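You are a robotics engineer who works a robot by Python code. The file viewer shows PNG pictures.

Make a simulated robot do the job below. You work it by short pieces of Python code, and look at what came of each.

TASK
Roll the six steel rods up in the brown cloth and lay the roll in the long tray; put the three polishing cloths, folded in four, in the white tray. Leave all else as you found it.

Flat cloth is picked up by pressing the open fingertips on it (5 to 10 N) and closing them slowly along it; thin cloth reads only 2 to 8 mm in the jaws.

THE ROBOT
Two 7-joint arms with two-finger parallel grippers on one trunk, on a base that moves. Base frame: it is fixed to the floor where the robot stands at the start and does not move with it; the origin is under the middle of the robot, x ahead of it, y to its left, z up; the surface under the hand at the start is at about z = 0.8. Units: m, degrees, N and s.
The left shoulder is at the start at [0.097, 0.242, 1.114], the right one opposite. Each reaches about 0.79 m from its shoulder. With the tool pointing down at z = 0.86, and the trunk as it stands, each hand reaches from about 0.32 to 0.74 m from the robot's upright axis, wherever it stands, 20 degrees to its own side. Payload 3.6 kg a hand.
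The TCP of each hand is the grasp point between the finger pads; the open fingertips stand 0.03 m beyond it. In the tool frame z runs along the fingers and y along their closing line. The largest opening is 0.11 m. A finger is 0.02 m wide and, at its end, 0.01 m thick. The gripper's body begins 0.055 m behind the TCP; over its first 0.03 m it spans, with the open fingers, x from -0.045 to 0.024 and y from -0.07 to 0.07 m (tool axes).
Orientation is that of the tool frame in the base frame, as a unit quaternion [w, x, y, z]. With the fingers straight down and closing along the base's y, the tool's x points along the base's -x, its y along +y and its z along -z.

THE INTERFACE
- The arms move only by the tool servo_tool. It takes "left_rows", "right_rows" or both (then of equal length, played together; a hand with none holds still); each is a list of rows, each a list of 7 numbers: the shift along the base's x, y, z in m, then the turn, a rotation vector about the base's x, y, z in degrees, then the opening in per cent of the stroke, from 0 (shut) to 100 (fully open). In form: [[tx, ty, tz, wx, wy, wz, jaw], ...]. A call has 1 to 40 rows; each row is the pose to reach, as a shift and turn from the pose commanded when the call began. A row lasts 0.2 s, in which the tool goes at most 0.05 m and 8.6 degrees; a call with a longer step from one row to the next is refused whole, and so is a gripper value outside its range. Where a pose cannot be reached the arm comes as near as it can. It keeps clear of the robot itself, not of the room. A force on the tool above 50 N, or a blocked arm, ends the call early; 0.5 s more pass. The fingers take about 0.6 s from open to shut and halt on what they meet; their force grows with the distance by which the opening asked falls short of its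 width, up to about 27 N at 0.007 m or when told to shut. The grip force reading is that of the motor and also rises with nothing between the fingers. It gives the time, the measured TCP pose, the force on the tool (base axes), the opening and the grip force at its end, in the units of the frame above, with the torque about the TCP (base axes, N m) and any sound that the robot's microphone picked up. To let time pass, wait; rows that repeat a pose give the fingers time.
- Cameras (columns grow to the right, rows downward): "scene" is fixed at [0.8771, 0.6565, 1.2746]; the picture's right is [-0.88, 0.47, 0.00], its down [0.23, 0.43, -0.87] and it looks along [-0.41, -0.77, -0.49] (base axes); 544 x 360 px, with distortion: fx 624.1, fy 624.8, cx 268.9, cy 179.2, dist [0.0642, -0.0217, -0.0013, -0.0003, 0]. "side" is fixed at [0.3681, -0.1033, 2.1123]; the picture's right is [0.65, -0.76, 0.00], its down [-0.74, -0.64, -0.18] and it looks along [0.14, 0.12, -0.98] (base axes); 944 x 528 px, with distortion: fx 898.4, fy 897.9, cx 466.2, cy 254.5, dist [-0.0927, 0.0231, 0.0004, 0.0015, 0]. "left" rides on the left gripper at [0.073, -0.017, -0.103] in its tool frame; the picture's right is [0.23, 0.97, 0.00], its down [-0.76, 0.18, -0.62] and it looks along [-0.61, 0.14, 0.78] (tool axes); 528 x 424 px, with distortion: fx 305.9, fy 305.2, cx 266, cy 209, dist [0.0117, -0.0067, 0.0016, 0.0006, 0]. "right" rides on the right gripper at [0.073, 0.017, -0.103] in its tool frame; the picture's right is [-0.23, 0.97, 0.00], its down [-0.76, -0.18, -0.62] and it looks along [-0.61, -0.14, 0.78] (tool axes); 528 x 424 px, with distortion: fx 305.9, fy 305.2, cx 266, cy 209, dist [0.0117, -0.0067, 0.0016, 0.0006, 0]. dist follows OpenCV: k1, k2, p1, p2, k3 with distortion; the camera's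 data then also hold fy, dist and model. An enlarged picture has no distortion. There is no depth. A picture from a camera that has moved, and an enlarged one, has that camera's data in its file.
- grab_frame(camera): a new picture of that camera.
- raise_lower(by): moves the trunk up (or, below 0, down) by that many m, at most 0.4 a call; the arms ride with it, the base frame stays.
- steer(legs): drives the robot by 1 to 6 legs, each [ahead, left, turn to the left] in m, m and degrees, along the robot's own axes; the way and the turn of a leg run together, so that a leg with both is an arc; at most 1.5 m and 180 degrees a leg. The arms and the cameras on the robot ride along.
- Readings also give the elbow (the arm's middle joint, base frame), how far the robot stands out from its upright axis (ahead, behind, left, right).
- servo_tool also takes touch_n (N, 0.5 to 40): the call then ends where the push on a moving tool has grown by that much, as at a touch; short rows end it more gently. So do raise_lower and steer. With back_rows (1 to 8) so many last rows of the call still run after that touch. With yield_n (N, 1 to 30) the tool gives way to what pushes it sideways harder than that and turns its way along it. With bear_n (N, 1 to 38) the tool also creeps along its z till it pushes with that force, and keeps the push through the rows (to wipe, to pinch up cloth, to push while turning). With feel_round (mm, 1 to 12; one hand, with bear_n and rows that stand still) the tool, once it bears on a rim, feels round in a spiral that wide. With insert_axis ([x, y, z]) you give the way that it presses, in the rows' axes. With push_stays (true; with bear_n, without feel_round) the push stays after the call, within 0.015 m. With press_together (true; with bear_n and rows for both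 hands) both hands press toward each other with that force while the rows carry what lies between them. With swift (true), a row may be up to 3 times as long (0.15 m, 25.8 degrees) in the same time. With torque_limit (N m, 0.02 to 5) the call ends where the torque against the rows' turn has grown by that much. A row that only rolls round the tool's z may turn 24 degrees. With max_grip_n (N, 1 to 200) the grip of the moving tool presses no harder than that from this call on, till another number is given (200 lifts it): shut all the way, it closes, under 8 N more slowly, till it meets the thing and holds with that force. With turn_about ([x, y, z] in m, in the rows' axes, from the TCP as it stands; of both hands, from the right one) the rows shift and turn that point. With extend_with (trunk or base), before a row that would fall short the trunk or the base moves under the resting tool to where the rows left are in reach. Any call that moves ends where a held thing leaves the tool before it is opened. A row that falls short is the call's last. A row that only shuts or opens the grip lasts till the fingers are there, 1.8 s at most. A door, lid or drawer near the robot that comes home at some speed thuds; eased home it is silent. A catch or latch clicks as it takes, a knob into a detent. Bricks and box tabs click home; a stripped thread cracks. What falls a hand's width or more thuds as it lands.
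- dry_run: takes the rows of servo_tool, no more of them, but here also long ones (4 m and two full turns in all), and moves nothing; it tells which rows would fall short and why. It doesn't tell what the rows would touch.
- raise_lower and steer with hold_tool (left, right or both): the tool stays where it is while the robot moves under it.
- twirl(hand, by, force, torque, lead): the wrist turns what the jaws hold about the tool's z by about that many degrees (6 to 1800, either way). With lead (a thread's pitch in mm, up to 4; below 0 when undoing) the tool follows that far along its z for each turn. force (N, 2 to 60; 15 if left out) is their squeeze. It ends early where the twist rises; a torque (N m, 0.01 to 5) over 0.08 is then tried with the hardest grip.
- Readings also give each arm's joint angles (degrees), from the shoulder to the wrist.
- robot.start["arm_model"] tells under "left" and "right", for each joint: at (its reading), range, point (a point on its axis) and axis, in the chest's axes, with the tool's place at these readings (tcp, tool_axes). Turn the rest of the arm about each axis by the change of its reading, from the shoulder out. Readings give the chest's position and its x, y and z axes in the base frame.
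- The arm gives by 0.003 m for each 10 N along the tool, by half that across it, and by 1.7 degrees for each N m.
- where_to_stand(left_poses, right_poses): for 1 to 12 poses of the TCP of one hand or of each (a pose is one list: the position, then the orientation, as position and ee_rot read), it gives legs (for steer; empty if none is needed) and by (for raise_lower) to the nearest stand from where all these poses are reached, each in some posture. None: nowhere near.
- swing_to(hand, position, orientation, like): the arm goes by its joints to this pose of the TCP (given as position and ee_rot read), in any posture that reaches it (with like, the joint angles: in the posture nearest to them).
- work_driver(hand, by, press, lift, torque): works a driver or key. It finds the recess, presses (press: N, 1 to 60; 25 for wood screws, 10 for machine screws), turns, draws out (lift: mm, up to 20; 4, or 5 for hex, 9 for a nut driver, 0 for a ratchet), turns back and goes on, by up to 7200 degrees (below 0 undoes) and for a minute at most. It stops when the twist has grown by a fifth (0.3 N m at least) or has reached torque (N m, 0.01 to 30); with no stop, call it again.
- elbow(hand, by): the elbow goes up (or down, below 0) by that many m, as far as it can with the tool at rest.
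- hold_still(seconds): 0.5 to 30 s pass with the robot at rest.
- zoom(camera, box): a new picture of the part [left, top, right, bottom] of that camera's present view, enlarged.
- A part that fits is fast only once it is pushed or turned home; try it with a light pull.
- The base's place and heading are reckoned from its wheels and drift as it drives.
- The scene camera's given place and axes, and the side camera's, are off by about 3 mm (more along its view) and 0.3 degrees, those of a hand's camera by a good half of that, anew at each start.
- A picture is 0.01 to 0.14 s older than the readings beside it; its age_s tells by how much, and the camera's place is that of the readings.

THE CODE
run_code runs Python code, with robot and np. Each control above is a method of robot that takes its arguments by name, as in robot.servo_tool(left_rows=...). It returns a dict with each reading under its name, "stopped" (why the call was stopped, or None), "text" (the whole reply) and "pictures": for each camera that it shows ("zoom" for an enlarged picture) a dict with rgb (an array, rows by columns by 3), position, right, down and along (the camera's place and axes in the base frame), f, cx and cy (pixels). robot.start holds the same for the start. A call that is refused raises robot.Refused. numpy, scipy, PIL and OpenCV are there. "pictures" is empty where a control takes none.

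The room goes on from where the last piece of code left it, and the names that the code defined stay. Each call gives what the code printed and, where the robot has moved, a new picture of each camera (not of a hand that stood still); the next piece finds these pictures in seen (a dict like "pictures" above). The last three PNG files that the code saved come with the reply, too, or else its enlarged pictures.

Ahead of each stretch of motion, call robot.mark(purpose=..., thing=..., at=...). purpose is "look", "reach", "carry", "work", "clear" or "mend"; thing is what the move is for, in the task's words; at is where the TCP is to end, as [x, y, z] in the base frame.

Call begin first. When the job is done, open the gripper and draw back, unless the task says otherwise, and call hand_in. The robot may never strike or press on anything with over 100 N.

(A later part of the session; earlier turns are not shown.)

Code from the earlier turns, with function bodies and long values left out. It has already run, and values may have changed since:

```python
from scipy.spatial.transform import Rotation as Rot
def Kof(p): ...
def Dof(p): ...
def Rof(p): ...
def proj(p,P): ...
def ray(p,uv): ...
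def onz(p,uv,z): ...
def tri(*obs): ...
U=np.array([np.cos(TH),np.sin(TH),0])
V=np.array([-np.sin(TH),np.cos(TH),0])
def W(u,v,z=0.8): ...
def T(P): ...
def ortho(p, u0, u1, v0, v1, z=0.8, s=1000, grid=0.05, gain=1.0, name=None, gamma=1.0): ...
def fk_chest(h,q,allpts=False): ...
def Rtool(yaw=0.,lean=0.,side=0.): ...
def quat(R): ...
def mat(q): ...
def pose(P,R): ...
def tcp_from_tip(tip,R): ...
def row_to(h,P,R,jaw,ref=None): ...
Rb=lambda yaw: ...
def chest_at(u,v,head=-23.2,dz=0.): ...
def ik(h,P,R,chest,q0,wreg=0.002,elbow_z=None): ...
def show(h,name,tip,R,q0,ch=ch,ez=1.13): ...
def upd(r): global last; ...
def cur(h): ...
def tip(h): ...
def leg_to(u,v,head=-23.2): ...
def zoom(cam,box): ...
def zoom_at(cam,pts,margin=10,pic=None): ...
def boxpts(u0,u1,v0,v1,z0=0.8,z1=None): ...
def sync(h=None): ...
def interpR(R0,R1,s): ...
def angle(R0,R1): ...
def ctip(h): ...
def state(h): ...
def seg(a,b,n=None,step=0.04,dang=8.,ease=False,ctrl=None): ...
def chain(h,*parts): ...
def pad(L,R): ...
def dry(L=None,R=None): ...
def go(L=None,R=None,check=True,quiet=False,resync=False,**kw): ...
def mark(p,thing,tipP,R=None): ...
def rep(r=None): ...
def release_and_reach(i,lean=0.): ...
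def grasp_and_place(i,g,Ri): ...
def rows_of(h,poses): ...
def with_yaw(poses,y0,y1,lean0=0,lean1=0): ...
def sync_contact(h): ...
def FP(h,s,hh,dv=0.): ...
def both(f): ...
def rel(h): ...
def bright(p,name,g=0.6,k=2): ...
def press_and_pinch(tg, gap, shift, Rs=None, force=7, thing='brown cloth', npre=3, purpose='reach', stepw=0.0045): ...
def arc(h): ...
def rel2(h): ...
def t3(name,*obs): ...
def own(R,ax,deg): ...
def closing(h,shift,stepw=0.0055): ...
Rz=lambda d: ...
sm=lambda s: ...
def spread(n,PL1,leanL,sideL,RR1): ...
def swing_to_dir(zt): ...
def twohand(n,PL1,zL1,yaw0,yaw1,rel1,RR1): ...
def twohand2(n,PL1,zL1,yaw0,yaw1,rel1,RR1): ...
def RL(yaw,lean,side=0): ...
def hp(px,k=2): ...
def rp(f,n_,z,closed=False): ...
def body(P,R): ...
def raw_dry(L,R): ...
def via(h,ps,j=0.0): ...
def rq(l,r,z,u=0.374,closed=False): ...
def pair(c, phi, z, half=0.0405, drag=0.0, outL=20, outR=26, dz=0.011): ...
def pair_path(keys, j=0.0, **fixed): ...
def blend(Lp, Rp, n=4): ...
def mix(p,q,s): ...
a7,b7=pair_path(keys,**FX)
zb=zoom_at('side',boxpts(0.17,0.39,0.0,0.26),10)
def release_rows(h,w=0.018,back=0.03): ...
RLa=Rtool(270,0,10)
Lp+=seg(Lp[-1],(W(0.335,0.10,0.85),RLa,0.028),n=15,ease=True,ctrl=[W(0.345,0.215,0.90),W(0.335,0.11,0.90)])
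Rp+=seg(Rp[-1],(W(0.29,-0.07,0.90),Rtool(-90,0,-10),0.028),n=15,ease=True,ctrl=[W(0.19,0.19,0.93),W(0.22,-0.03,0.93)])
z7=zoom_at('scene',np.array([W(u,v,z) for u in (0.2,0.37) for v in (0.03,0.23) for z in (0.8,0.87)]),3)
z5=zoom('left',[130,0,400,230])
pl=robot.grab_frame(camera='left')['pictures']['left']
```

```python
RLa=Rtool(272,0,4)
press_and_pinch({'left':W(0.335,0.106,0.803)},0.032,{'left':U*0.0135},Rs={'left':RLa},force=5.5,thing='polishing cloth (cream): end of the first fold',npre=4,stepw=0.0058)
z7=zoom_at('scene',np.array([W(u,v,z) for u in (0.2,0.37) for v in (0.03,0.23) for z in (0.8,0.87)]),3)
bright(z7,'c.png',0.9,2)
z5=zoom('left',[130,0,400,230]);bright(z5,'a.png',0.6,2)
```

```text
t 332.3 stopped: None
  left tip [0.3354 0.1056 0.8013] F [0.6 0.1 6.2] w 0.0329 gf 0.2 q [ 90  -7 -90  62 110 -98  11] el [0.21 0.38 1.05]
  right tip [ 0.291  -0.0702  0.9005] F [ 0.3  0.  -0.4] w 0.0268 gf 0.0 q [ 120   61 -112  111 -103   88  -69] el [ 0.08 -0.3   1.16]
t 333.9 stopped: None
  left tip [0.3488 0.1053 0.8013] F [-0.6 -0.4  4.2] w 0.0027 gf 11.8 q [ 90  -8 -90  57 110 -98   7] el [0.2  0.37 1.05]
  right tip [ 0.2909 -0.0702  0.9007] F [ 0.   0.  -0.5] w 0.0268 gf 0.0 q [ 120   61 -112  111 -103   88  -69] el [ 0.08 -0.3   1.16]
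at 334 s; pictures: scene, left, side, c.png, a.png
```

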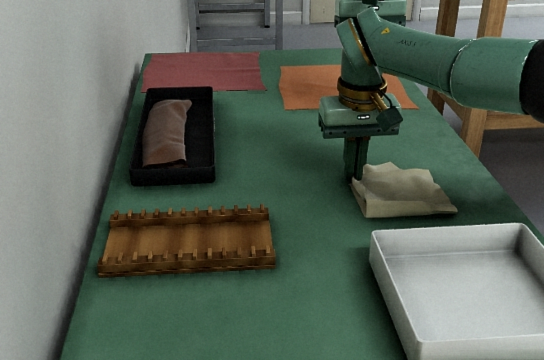

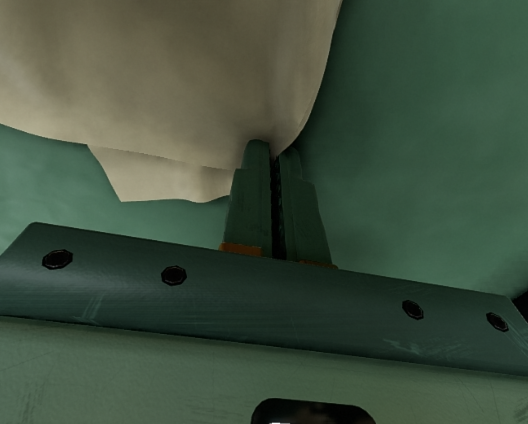

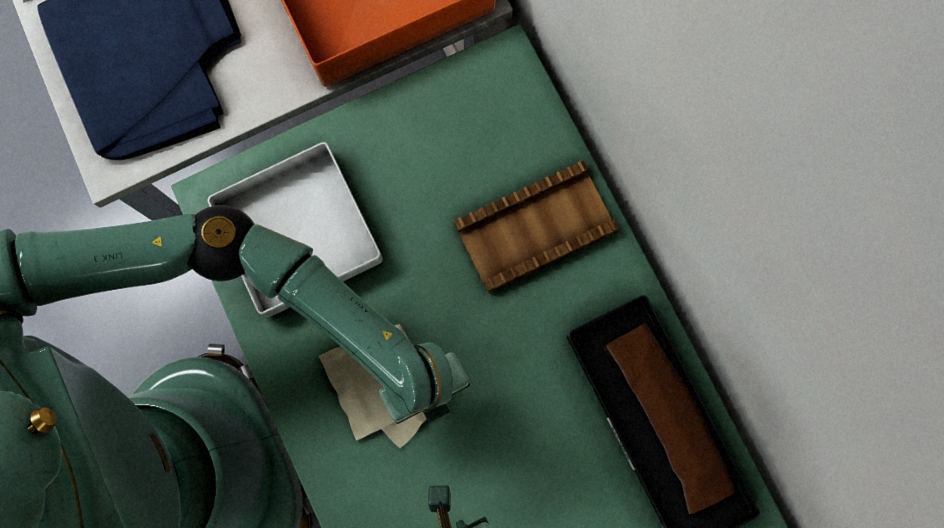

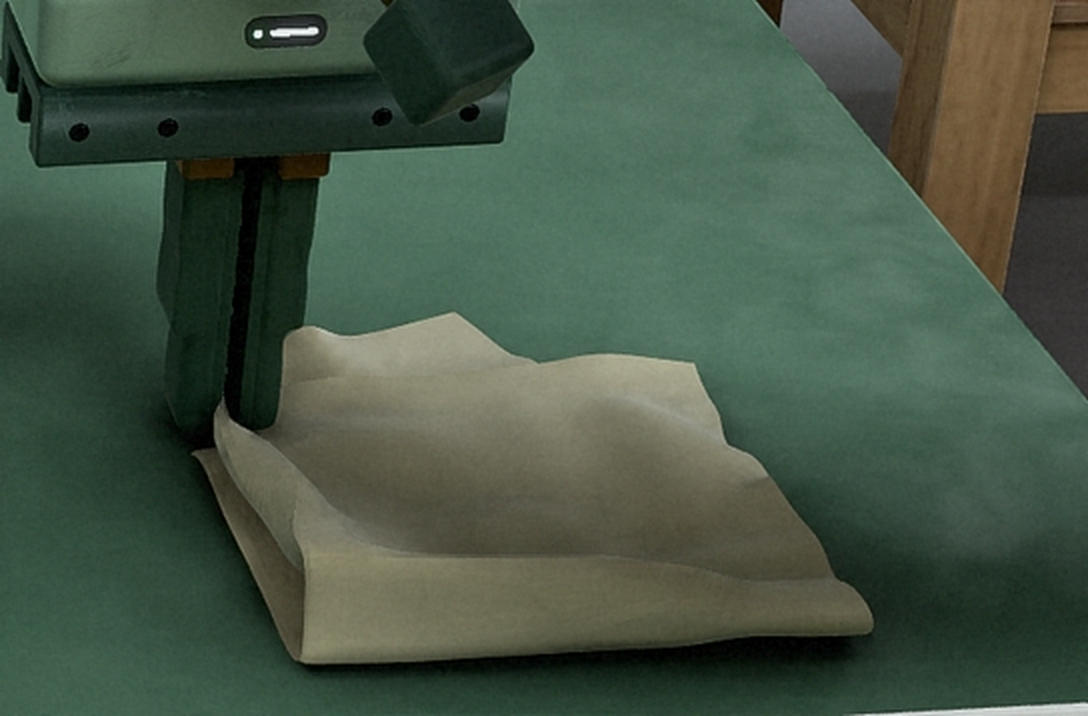

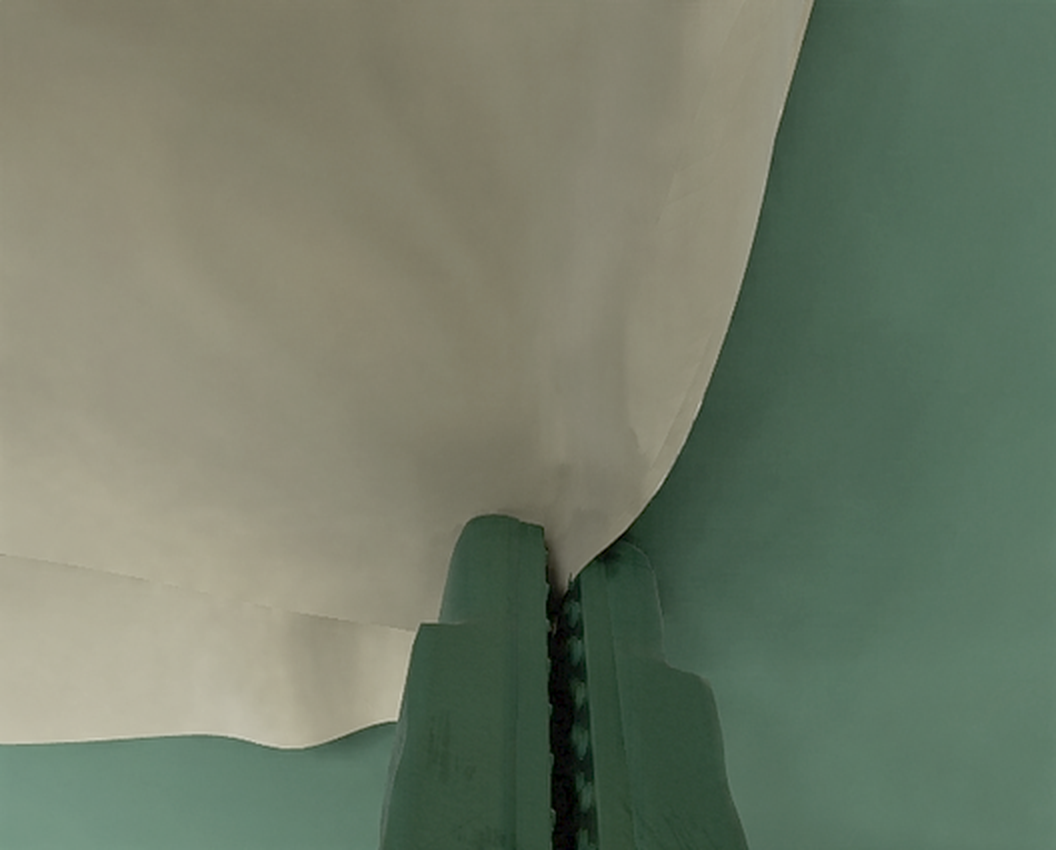

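```python
RLb=Rtool(270,0,16);RRb=Rtool(-90,0,-16)
Lp=chain('left',((W(0.35,0.25,0.908),RLb,0.0),dict(n=8,ease=True,ctrl=[W(0.35,0.13,0.90)])))
Rp=chain('right',((W(0.352,0.105,0.86),RRb,0.024),dict(n=8,ease=True,ctrl=[W(0.31,-0.03,0.90)])))
print(dry(Lp,Rp))
mark('mend','polishing cloth (cream): open the skew fold',Lp[-1][0],RLb)
go(Lp,Rp,max_grip_n=20)
z7=zoom_at('scene',np.array([W(u,v,z) for u in (0.2,0.39) for v in (0.08,0.28) for z in (0.8,0.92)]),3)
bright(z7,'c.png',0.9,2)
pr=robot.grab_frame(camera='right')['pictures']['right'];bright(pr,'a.png',1.0,2)
```

```text
every row is in reach
t 336.0 stopped: None
  left tip [0.3506 0.2503 0.9075] F [ 0.2 -0.7  0. ] w 0.0025 gf 16.7 q [  94   26  -79   91  121 -100    5] el [0.2  0.55 1.08]
  right tip [0.3532 0.1043 0.8604] F [ 0.1 -0.3 -1.1] w 0.0238 gf 0.1 q [ 107   33 -105   93  -99   75  -54] el [ 0.19 -0.19  1.13]
at 337 s; pictures: scene, right, left, side, c.png, a.png
```

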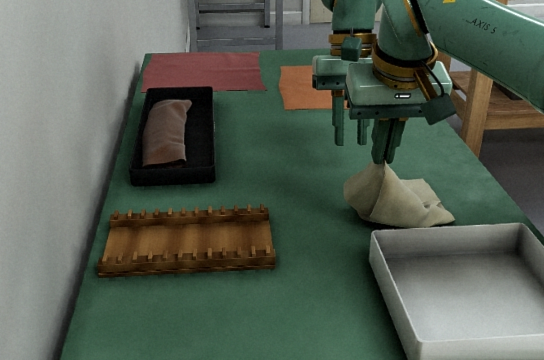

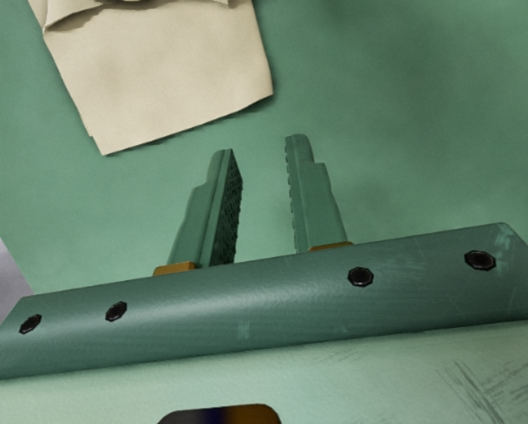

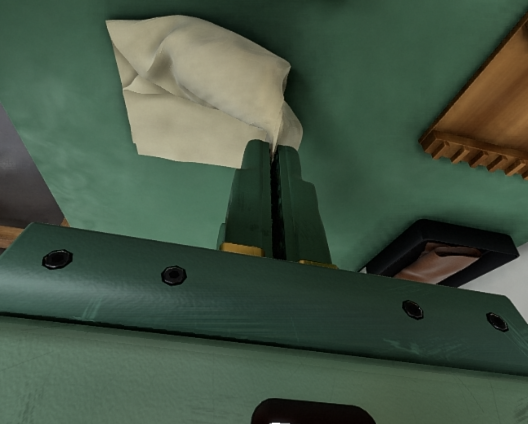

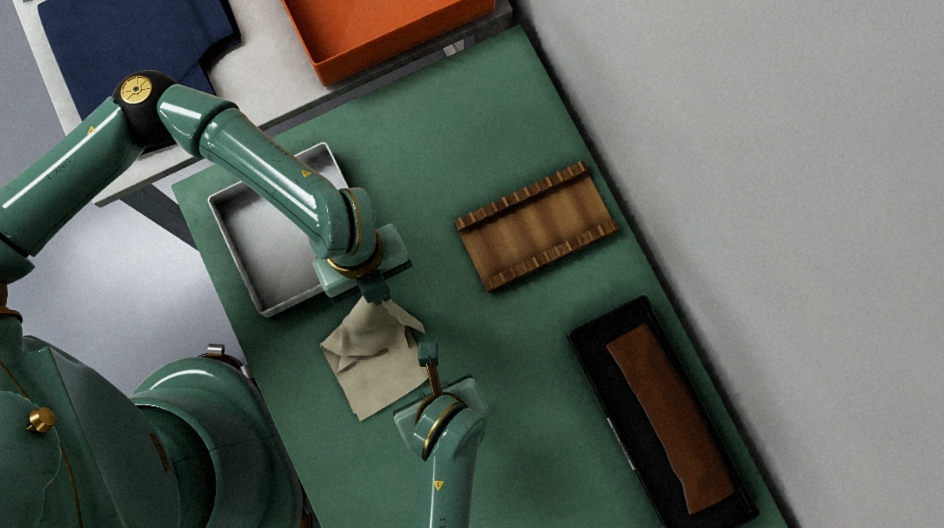

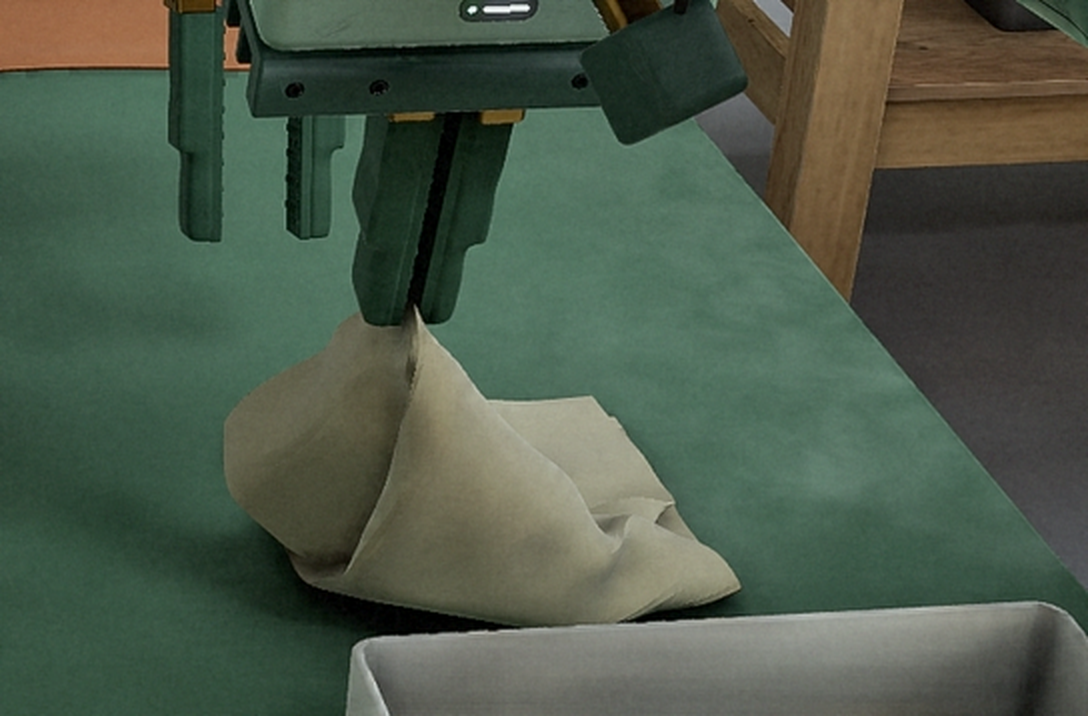

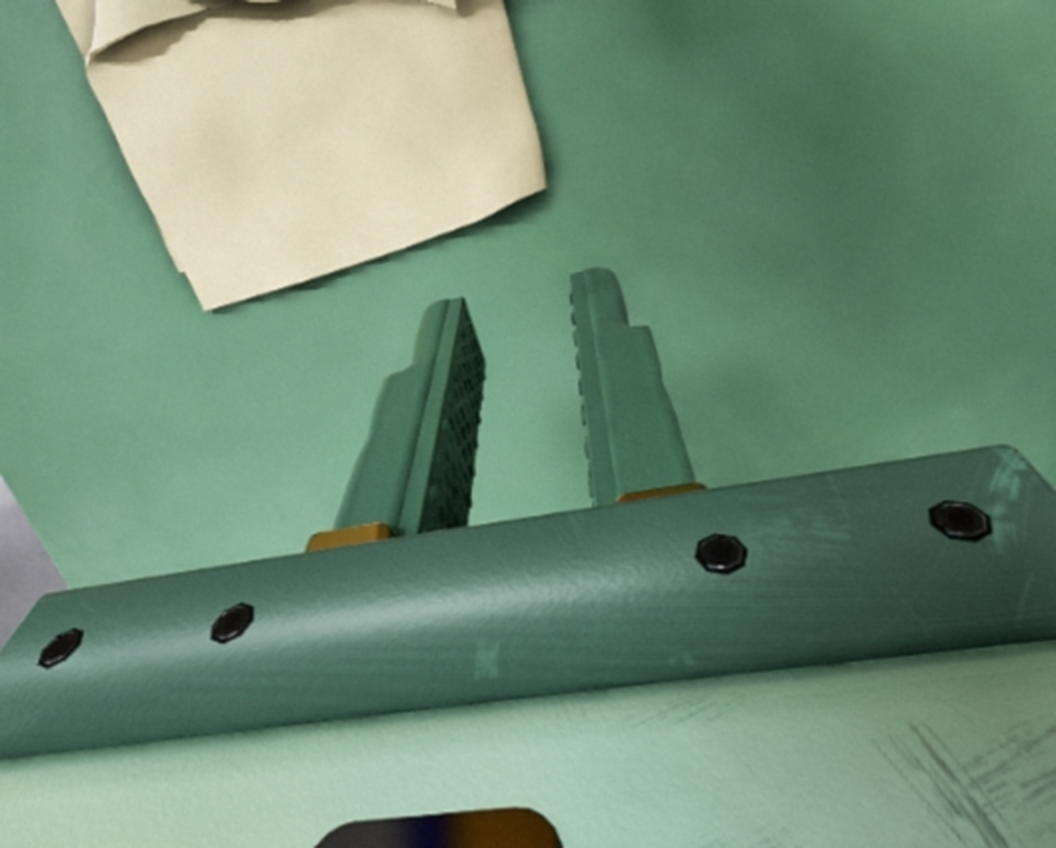

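```python
z6=zoom('right',[70,10,290,170]);bright(z6,'a.png',1.3,2)
for n,px,z in (('B',(546,188),0.805),('B2',(530,100),0.805),('inner',(208,309),0.803),('outer',(180,268),0.8015),('mid',(400,250),0.803)):
    print(n,T(onz(pr,hp(px),z)))
zb=zoom_at('side',boxpts(0.19,0.41,0.08,0.3),10)
ortho(zb,0.19,0.41,0.08,0.3,z=0.803,s=3000,name='b.png',grid=0.02)
```

```text
B [0.3598 0.1309 0.805 ]
B2 [0.3603 0.1559 0.805 ]
inner [0.2353 0.1176 0.803 ]
outer [0.2307 0.1329 0.8015]
mid [0.3083 0.1225 0.803 ]
at 337 s; pictures: a.png, b.png
```

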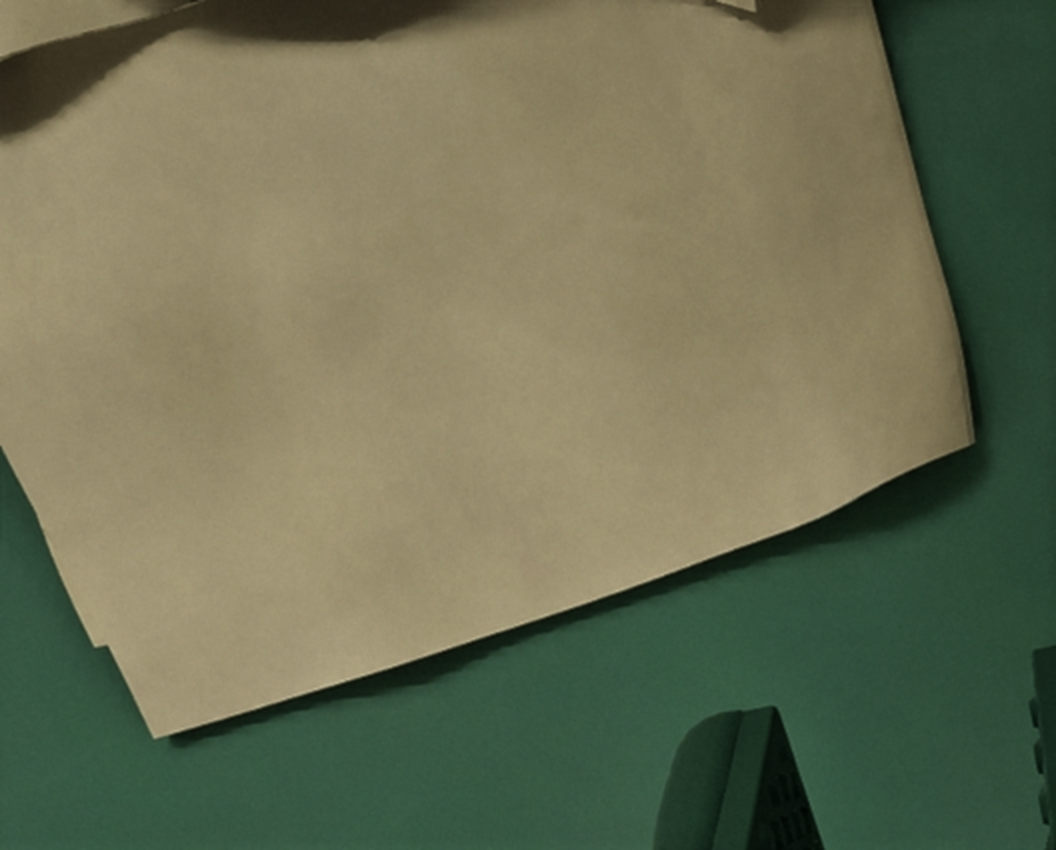

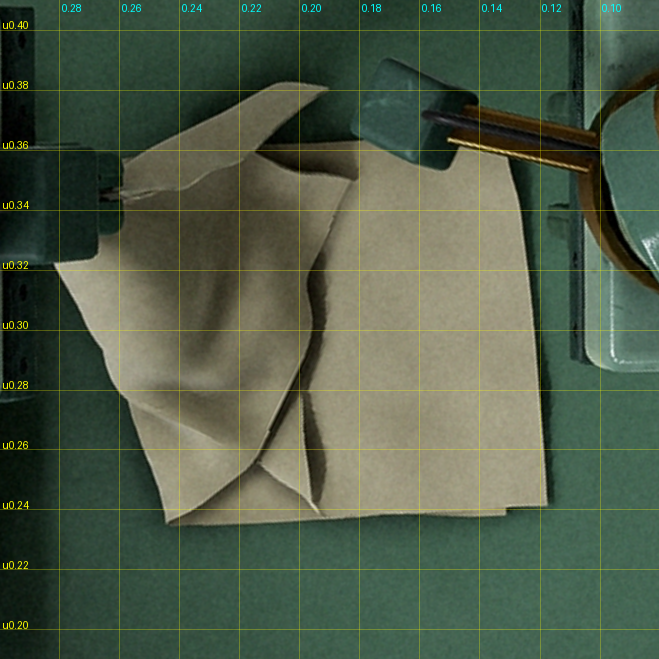

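```python
RRb=Rtool(-90,0,-8)
press_and_pinch({'right':W(0.353,0.144,0.805)},0.024,{'right':U*0.009},Rs={'right':RRb},force=5.5,thing='polishing cloth (cream): other end of the first fold',npre=4,stepw=0.005)
z6=zoom('right',[100,20,380,240]);bright(z6,'a.png',1.1,2)
```

```text
t 339.2 stopped: None
  left tip [0.35   0.2499 0.9073] F [ 0.5 -0.1  0.1] w 0.0025 gf 17.1 q [  95   26  -79   91  121 -100    5] el [0.2  0.55 1.09]
  right tip [0.3544 0.1444 0.8035] F [ 0.7 -1.1  6.3] w 0.0238 gf 0.1 q [ 103   20 -109   85 -105   76  -48] el [ 0.21 -0.12  1.11]
t 340.5 stopped: None
  left tip [0.3497 0.2501 0.9076] F [ 0.2 -0.3  0.1] w 0.0025 gf 16.5 q [  95   26  -79   91  121 -100    5] el [0.2  0.55 1.09]
  right tip [0.3628 0.1445 0.8035] F [-0.8  0.5  5.3] w 0.0019 gf 12.5 q [ 103   19 -109   82 -104   76  -51] el [ 0.21 -0.12  1.11]
at 341 s; pictures: scene, right, side, a.png
```

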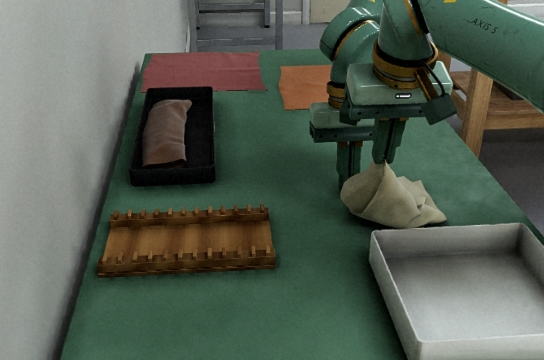

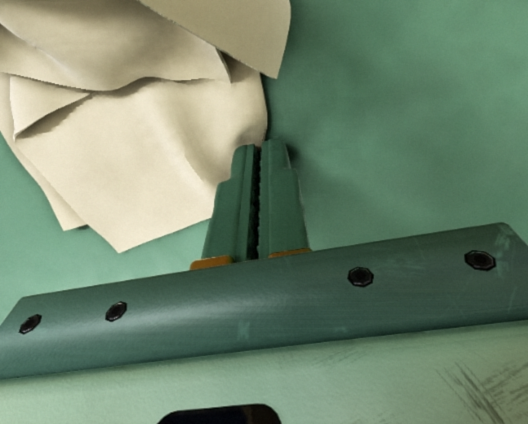

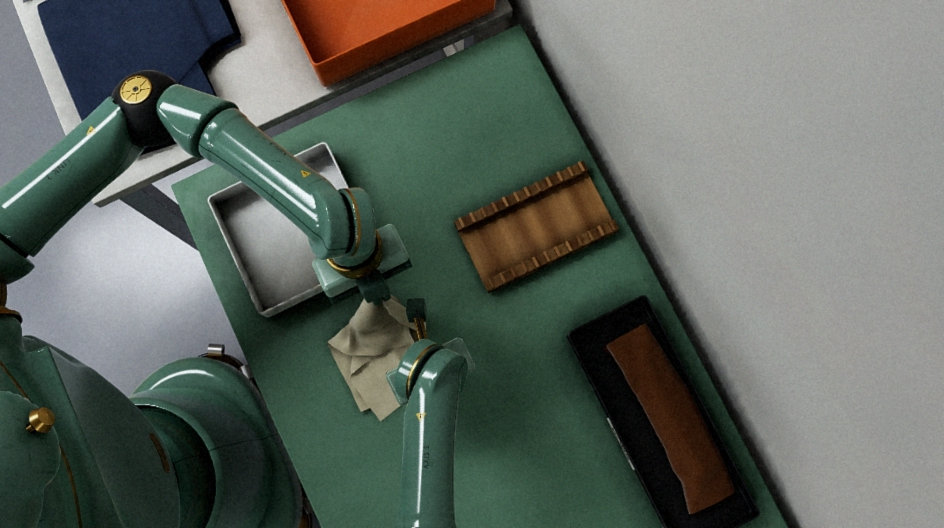

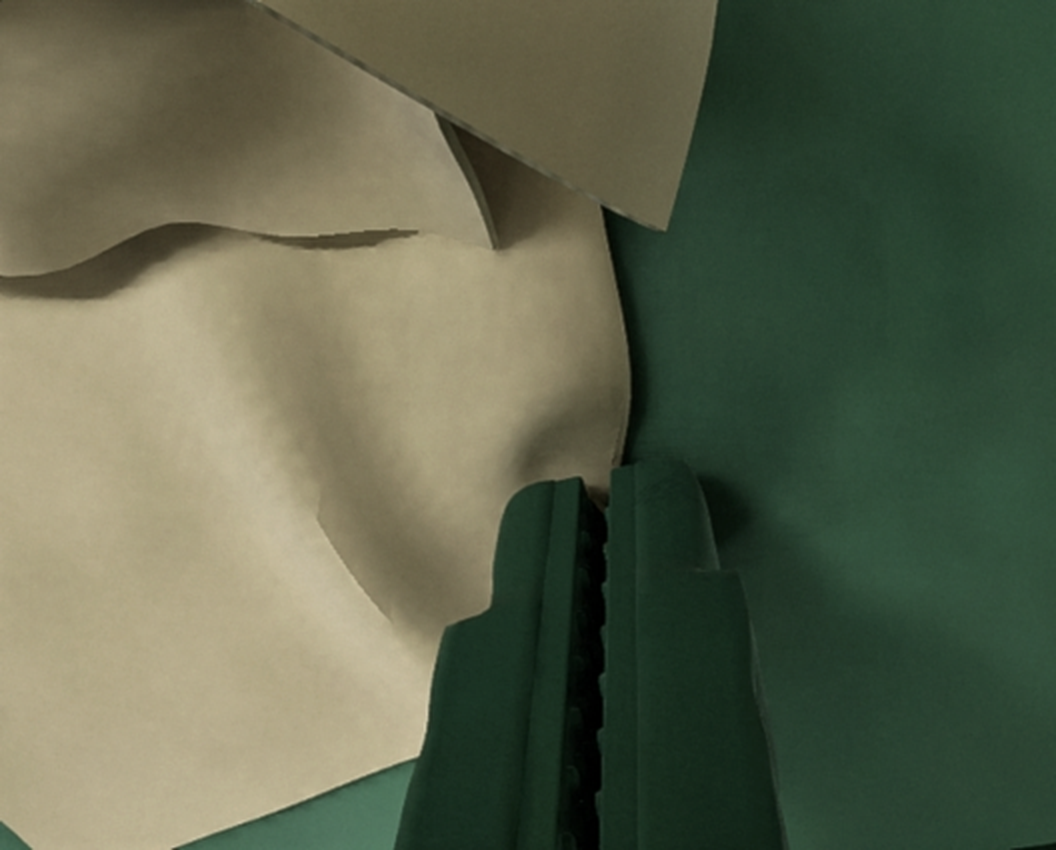

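```python
RLb=Rtool(270,0,4);RRb=Rtool(-90,0,-6)
Lp=chain('left',((W(0.29,0.243,0.955),RLb,0.0),dict(n=8,ease=True)))
Rp=chain('right',((W(0.29,0.019,0.955),RRb,0.0),dict(n=8,ease=True,ctrl=[W(0.35,0.12,0.88)])))
print(dry(Lp,Rp))
mark('mend','polishing cloth (cream): hang it straight by its first fold',Lp[-1][0],RLb)
go(Lp,Rp,max_grip_n=20)
z7=zoom_at('scene',np.array([W(u,v,z) for u in (0.25,0.34) for v in (0.0,0.27) for z in (0.8,0.98)]),3)
bright(z7,'c.png',0.9,2)
```

```text
every row is in reach
t 342.7 stopped: None
  left tip [0.2909 0.2433 0.9543] F [ 0.3 -1.4  0.1] w 0.0025 gf 16.2 q [ 108   22  -87  100  133 -110   24] el [0.2  0.53 1.15]
  right tip [0.2901 0.0187 0.954 ] F [ 0.9  1.4 -0.6] w 0.0019 gf 16.3 q [ 125   46 -109  112 -100   92  -56] el [ 0.13 -0.25  1.2 ]
at 343 s; pictures: scene, right, left, side, c.png
```

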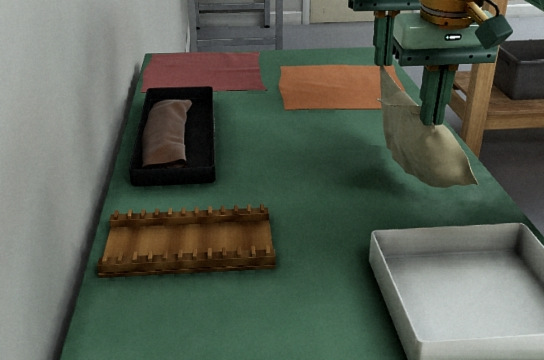

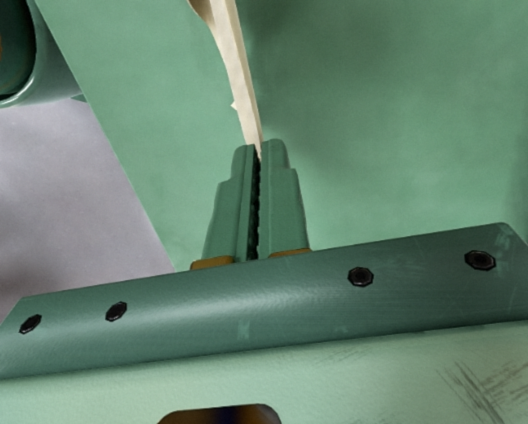

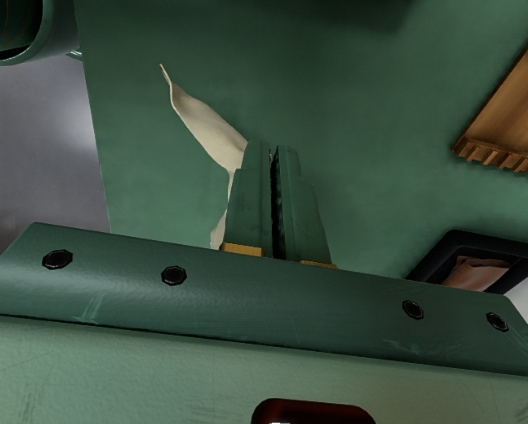

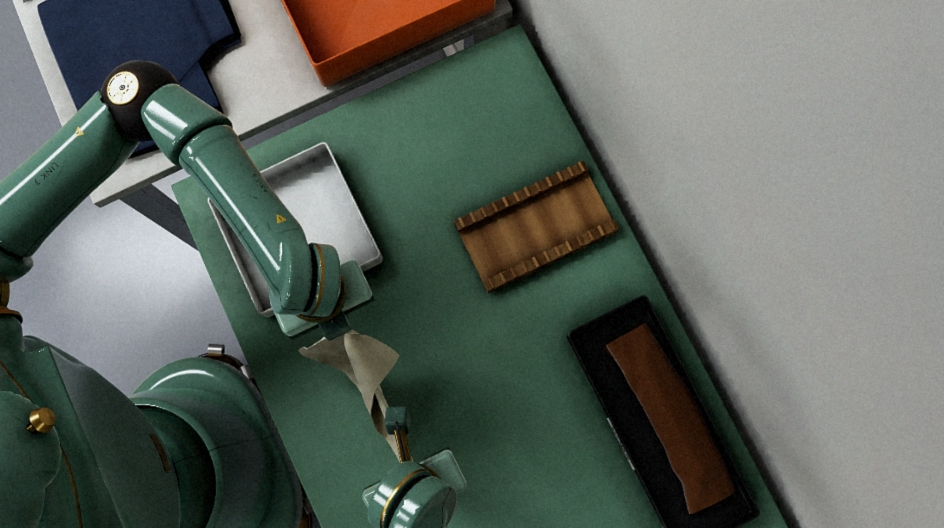

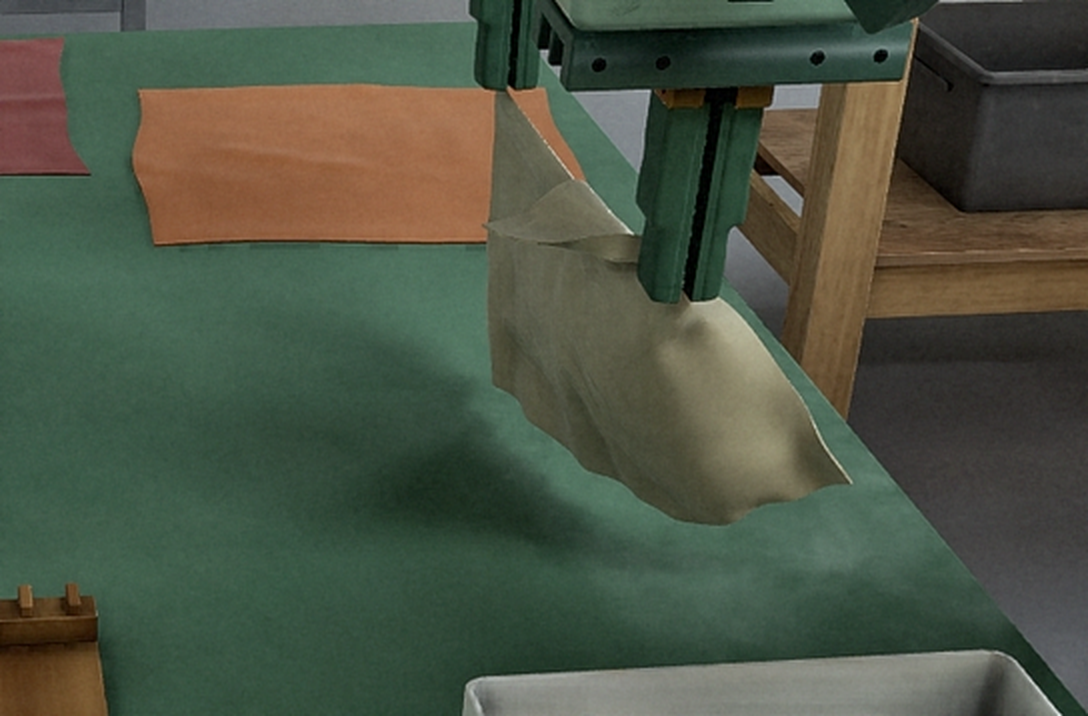

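```python
z8=zoom_at('side',np.array([W(u,v,z) for u in (0.22,0.36) for v in (0.06,0.27) for z in (0.85,0.97)]),3)
bright(z8,'a.png',0.7,1)
z7=zoom_at('scene',np.array([W(u,v,z) for u in (0.26,0.34) for v in (0.12,0.26) for z in (0.91,0.98)]),3)
bright(z7,'c.png',0.8,2)
z6=zoom('right',[150,0,330,170]);bright(z6,'b.png',1.1,2)
```

```text
at 345 s; pictures: a.png, c.png, b.png
```

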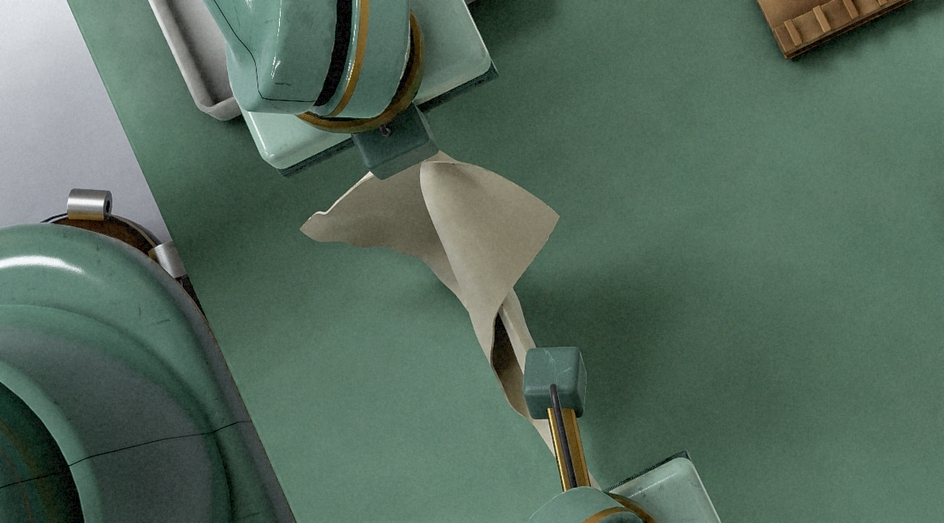

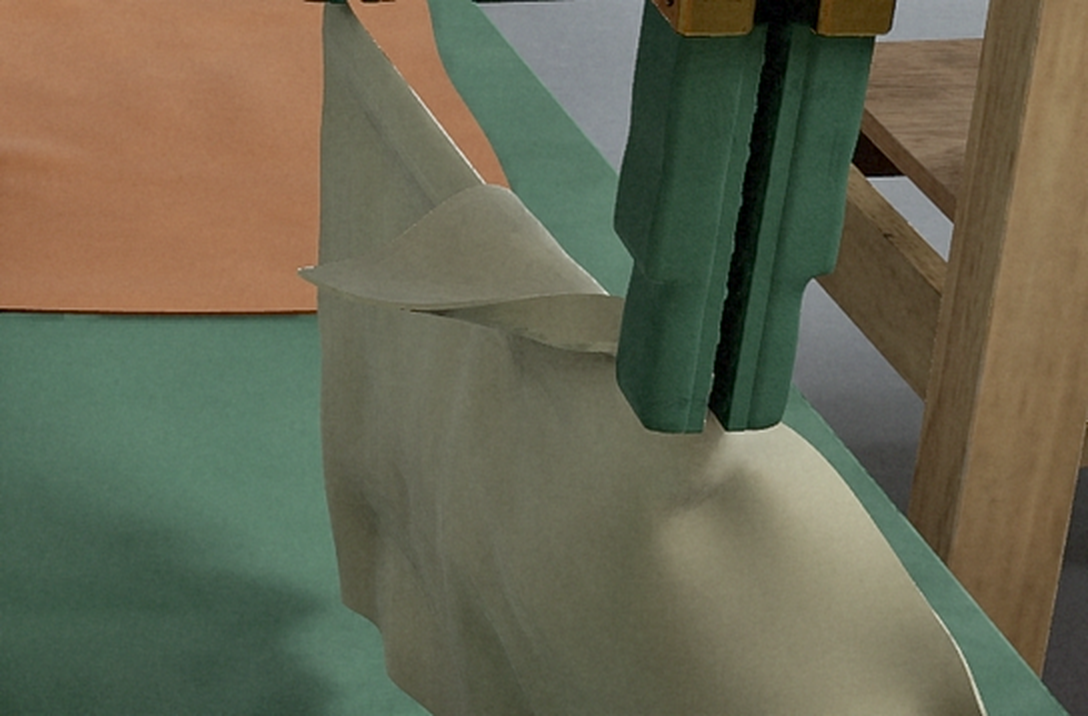

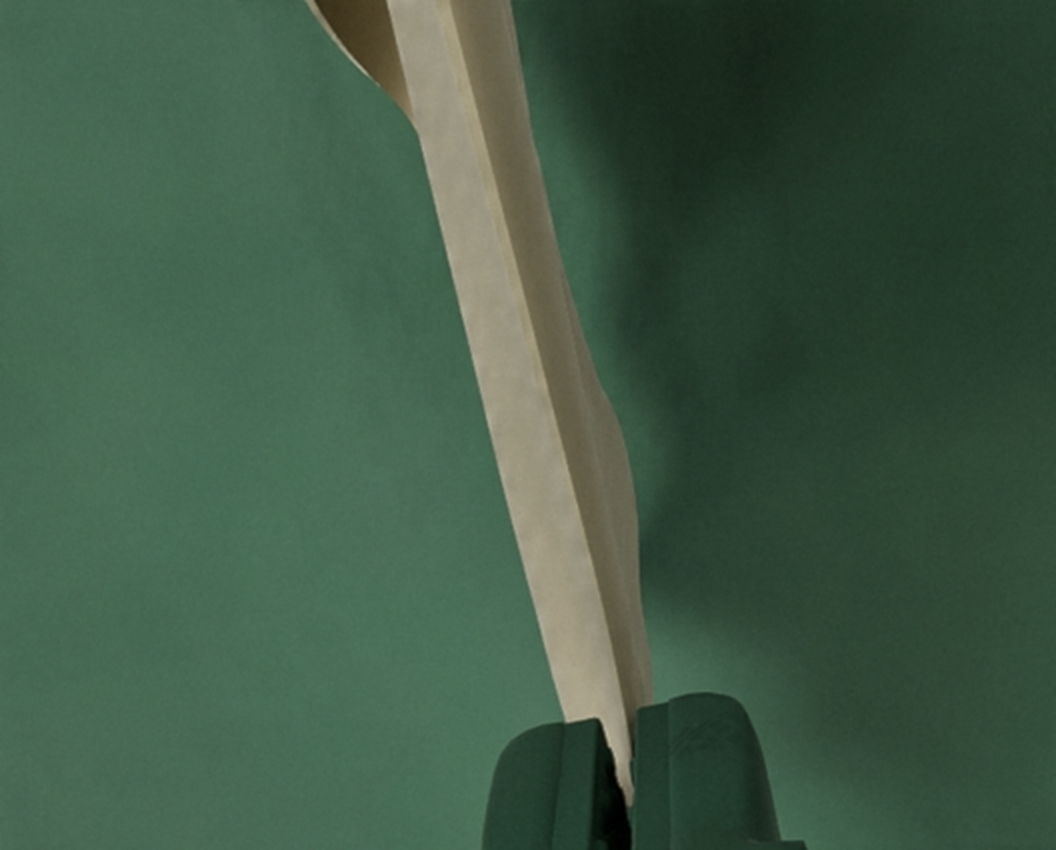

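```python
PL=W(0.29,0.243,0.955)
Lp=[(PL,Rtool(270,0,0),0.0)]+[(PL,Rtool(270-15*i,0,0),0.0) for i in range(1,13)]
Lp+=[Lp[-1]]*2
vs=[0.028,0.034,0.036]+[0.036]*6+[0.034,0.031,0.028,0.025,0.022,0.02]
Rp=[(W(0.29,v,0.955),RRb,0.0) for v in vs]
print(dry(Lp,Rp))
mark('mend','polishing cloth (cream): untwist the left end',PL,Rtool(90))
go(Lp,Rp)
z7=zoom_at('scene',np.array([W(u,v,z) for u in (0.25,0.34) for v in (0.0,0.27) for z in (0.8,0.98)]),3)
bright(z7,'c.png',0.9,2)
z8=zoom_at('side',np.array([W(u,v,z) for u in (0.22,0.36) for v in (0.0,0.27) for z in (0.85,0.97)]),3)
bright(z8,'a.png',0.7,1)
```

```text
every row is in reach
t 348.8 stopped: None
  left tip [0.2905 0.2425 0.9545] F [ 0.1 -0.8  0. ] w 0.0025 gf 16.2 q [  94   17  -69   99  139 -140 -136] el [0.21 0.51 1.08]
  right tip [0.29   0.0197 0.954 ] F [ 0.2  0.5 -0.6] w 0.0019 gf 16.6 q [ 125   46 -108  112 -100   92  -56] el [ 0.13 -0.25  1.2 ]
at 350 s; pictures: scene, left, side, c.png, a.png
```

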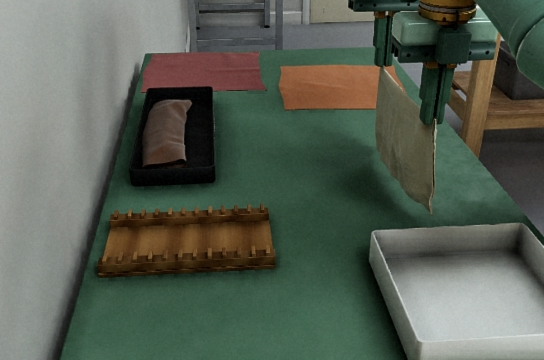

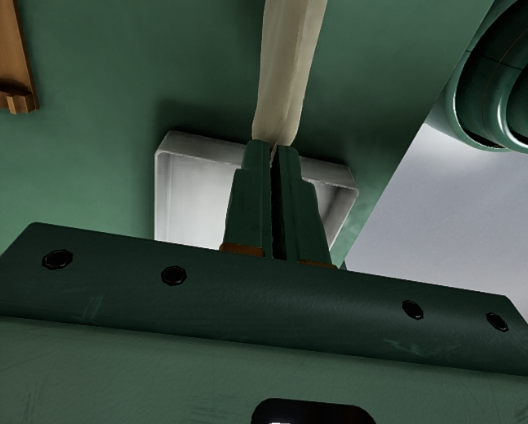

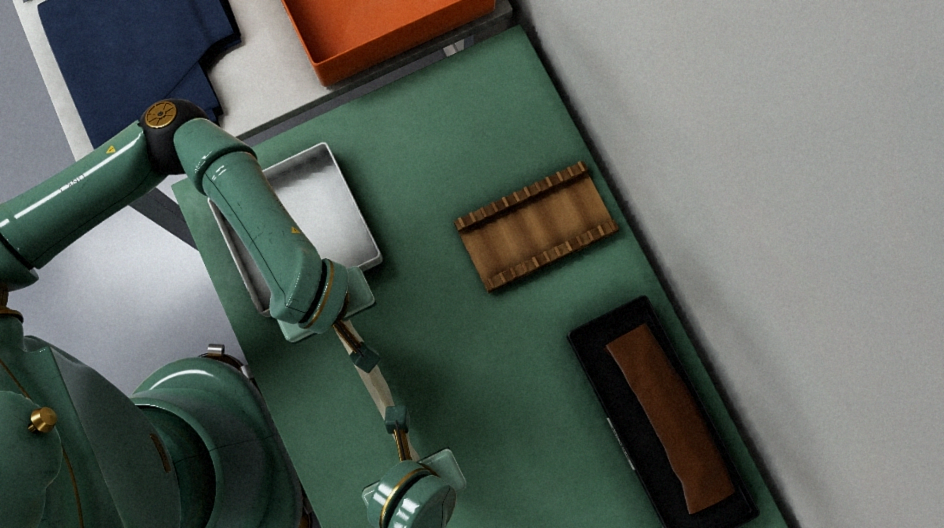

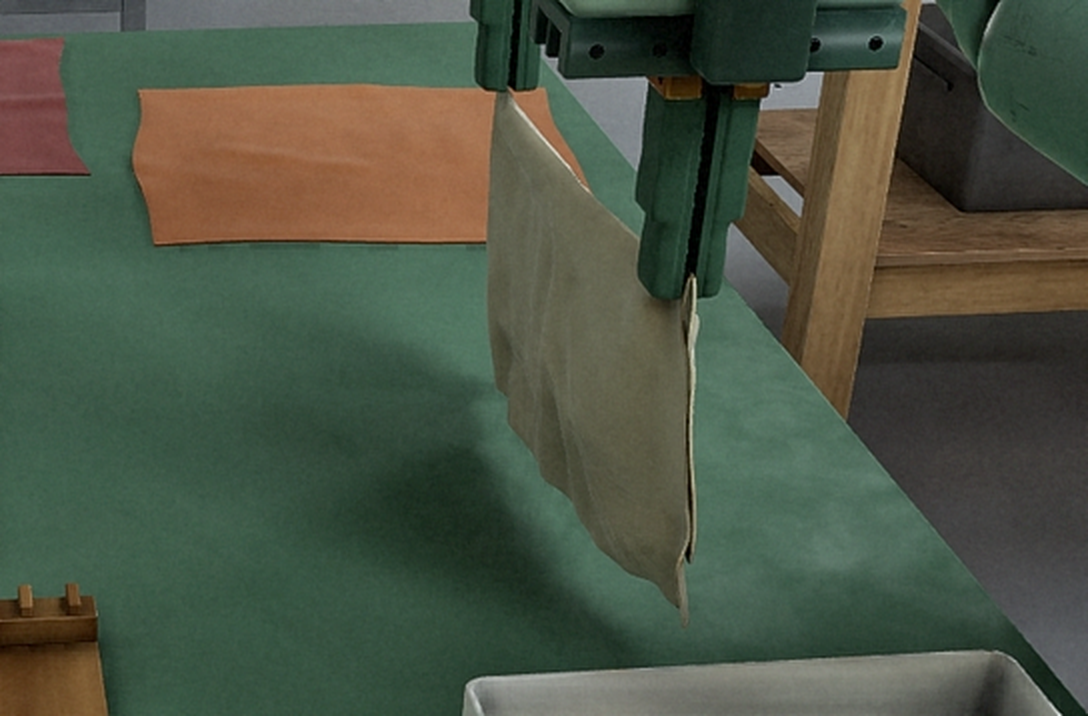

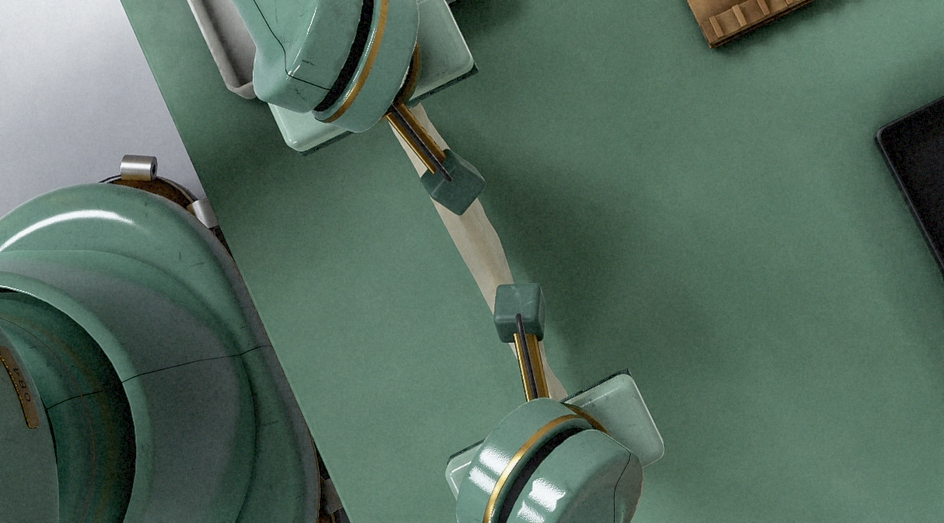

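```python
from scipy.interpolate import PchipInterpolator
def two_path(keys,vl,vr,yawL=90,yawR=-90,sideL=0,sideR=-6,j=0.0):
    # keys: (u, dv, z, lean, n)
    K=np.array([k[:4] for k in keys],float);ts=np.r_[0,np.cumsum([k[4] for k in keys[1:]])]
    f=PchipInterpolator(ts,K,axis=0);L=[];R=[]
    for t in range(1,int(ts[-1])+1):
        u,dv,z,le=f(t);D=Rot.from_rotvec(V*np.radians(le)).as_matrix()
        L.append((W(u,vl+dv,z),D@Rtool(yawL,0,sideL),j));R.append((W(u,vr+dv,z),D@Rtool(yawR,0,sideR),j))
    return L,R
for le,uf in ((38,0.312),(32,0.312),(26,0.312),(32,0.29)):
    keys=[(0.29,0,0.955,0,0),(uf-0.16,0,0.95,12,5),(uf-0.11,0,0.905,0.6*le,3),(uf-0.05,0,0.853,0.9*le,3),(uf,0,0.8135,le,4)]
    a8,b8=two_path(keys,0.243,0.02)
    print(le,uf,dry(a8,b8)[:400])
```

```text
38 0.312 every row is in reach
32 0.312 every row is in reach
26 0.312 every row is in reach
32 0.29 every row is in reach
at 350 s; pictures: scene, side
```

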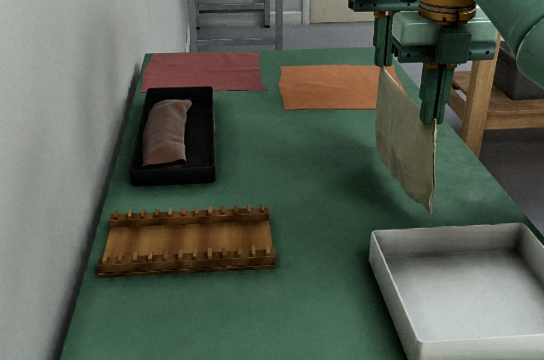

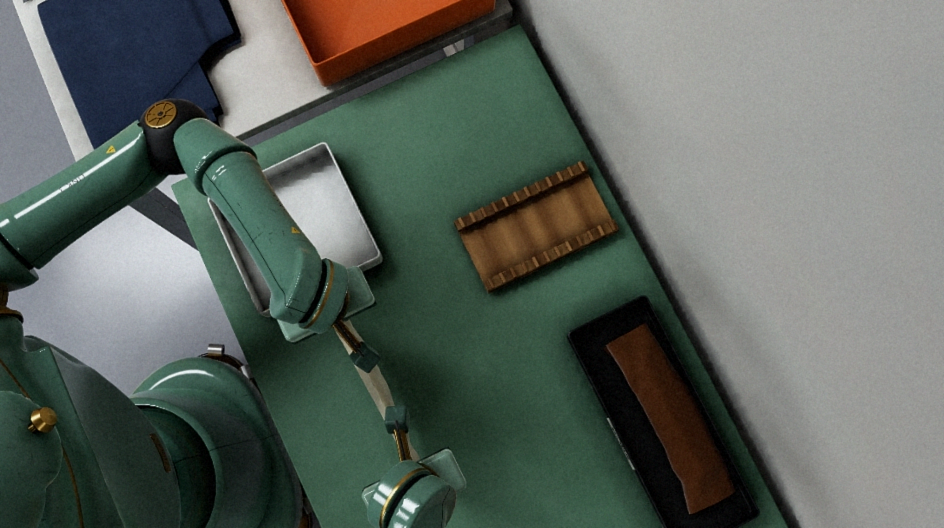

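```python
for le,uf in ((36,0.328),(36,0.32),(38,0.312)):
    keys=[(0.29,0,0.955,0,0),(uf-0.165,0,0.95,12,5),(uf-0.11,0,0.905,0.6*le,3),(uf-0.05,0,0.853,0.9*le,3),(uf,0,0.8135,le,4)]
    a8,b8=two_path(keys,0.243,0.02)
    if 'short' not in dry(a8,b8): break
print(le,uf)
mark('work','polishing cloth (cream): lay the halved cloth flat',a8[-1][0],a8[-1][1])
go(a8,b8)
zb=zoom_at('side',boxpts(0.15,0.37,-0.03,0.29),10)
ortho(zb,0.15,0.37,-0.03,0.29,z=0.803,s=2800,name='b.png',grid=0.02)
z7=zoom_at('scene',np.array([W(u,v,z) for u in (0.17,0.36) for v in (0.0,0.27) for z in (0.8,0.84)]),3)
bright(z7,'c.png',0.9,2)
```

```text
36 0.328
t 353.3 stopped: None
  left tip [0.3275 0.2425 0.813 ] F [ 0.4 -0.7  0. ] w 0.0025 gf 16.3 q [  85   -8  -70   24  146 -151 -173] el [0.2  0.37 1.04]
  right tip [0.3281 0.0195 0.812 ] F [ 2.5  0.4 -0.9] w 0.0019 gf 16.0 q [ 102   18 -120   52  -86  116 -100] el [ 0.21 -0.12  1.1 ]
at 353 s; pictures: scene, right, left, side, b.png, c.png
```

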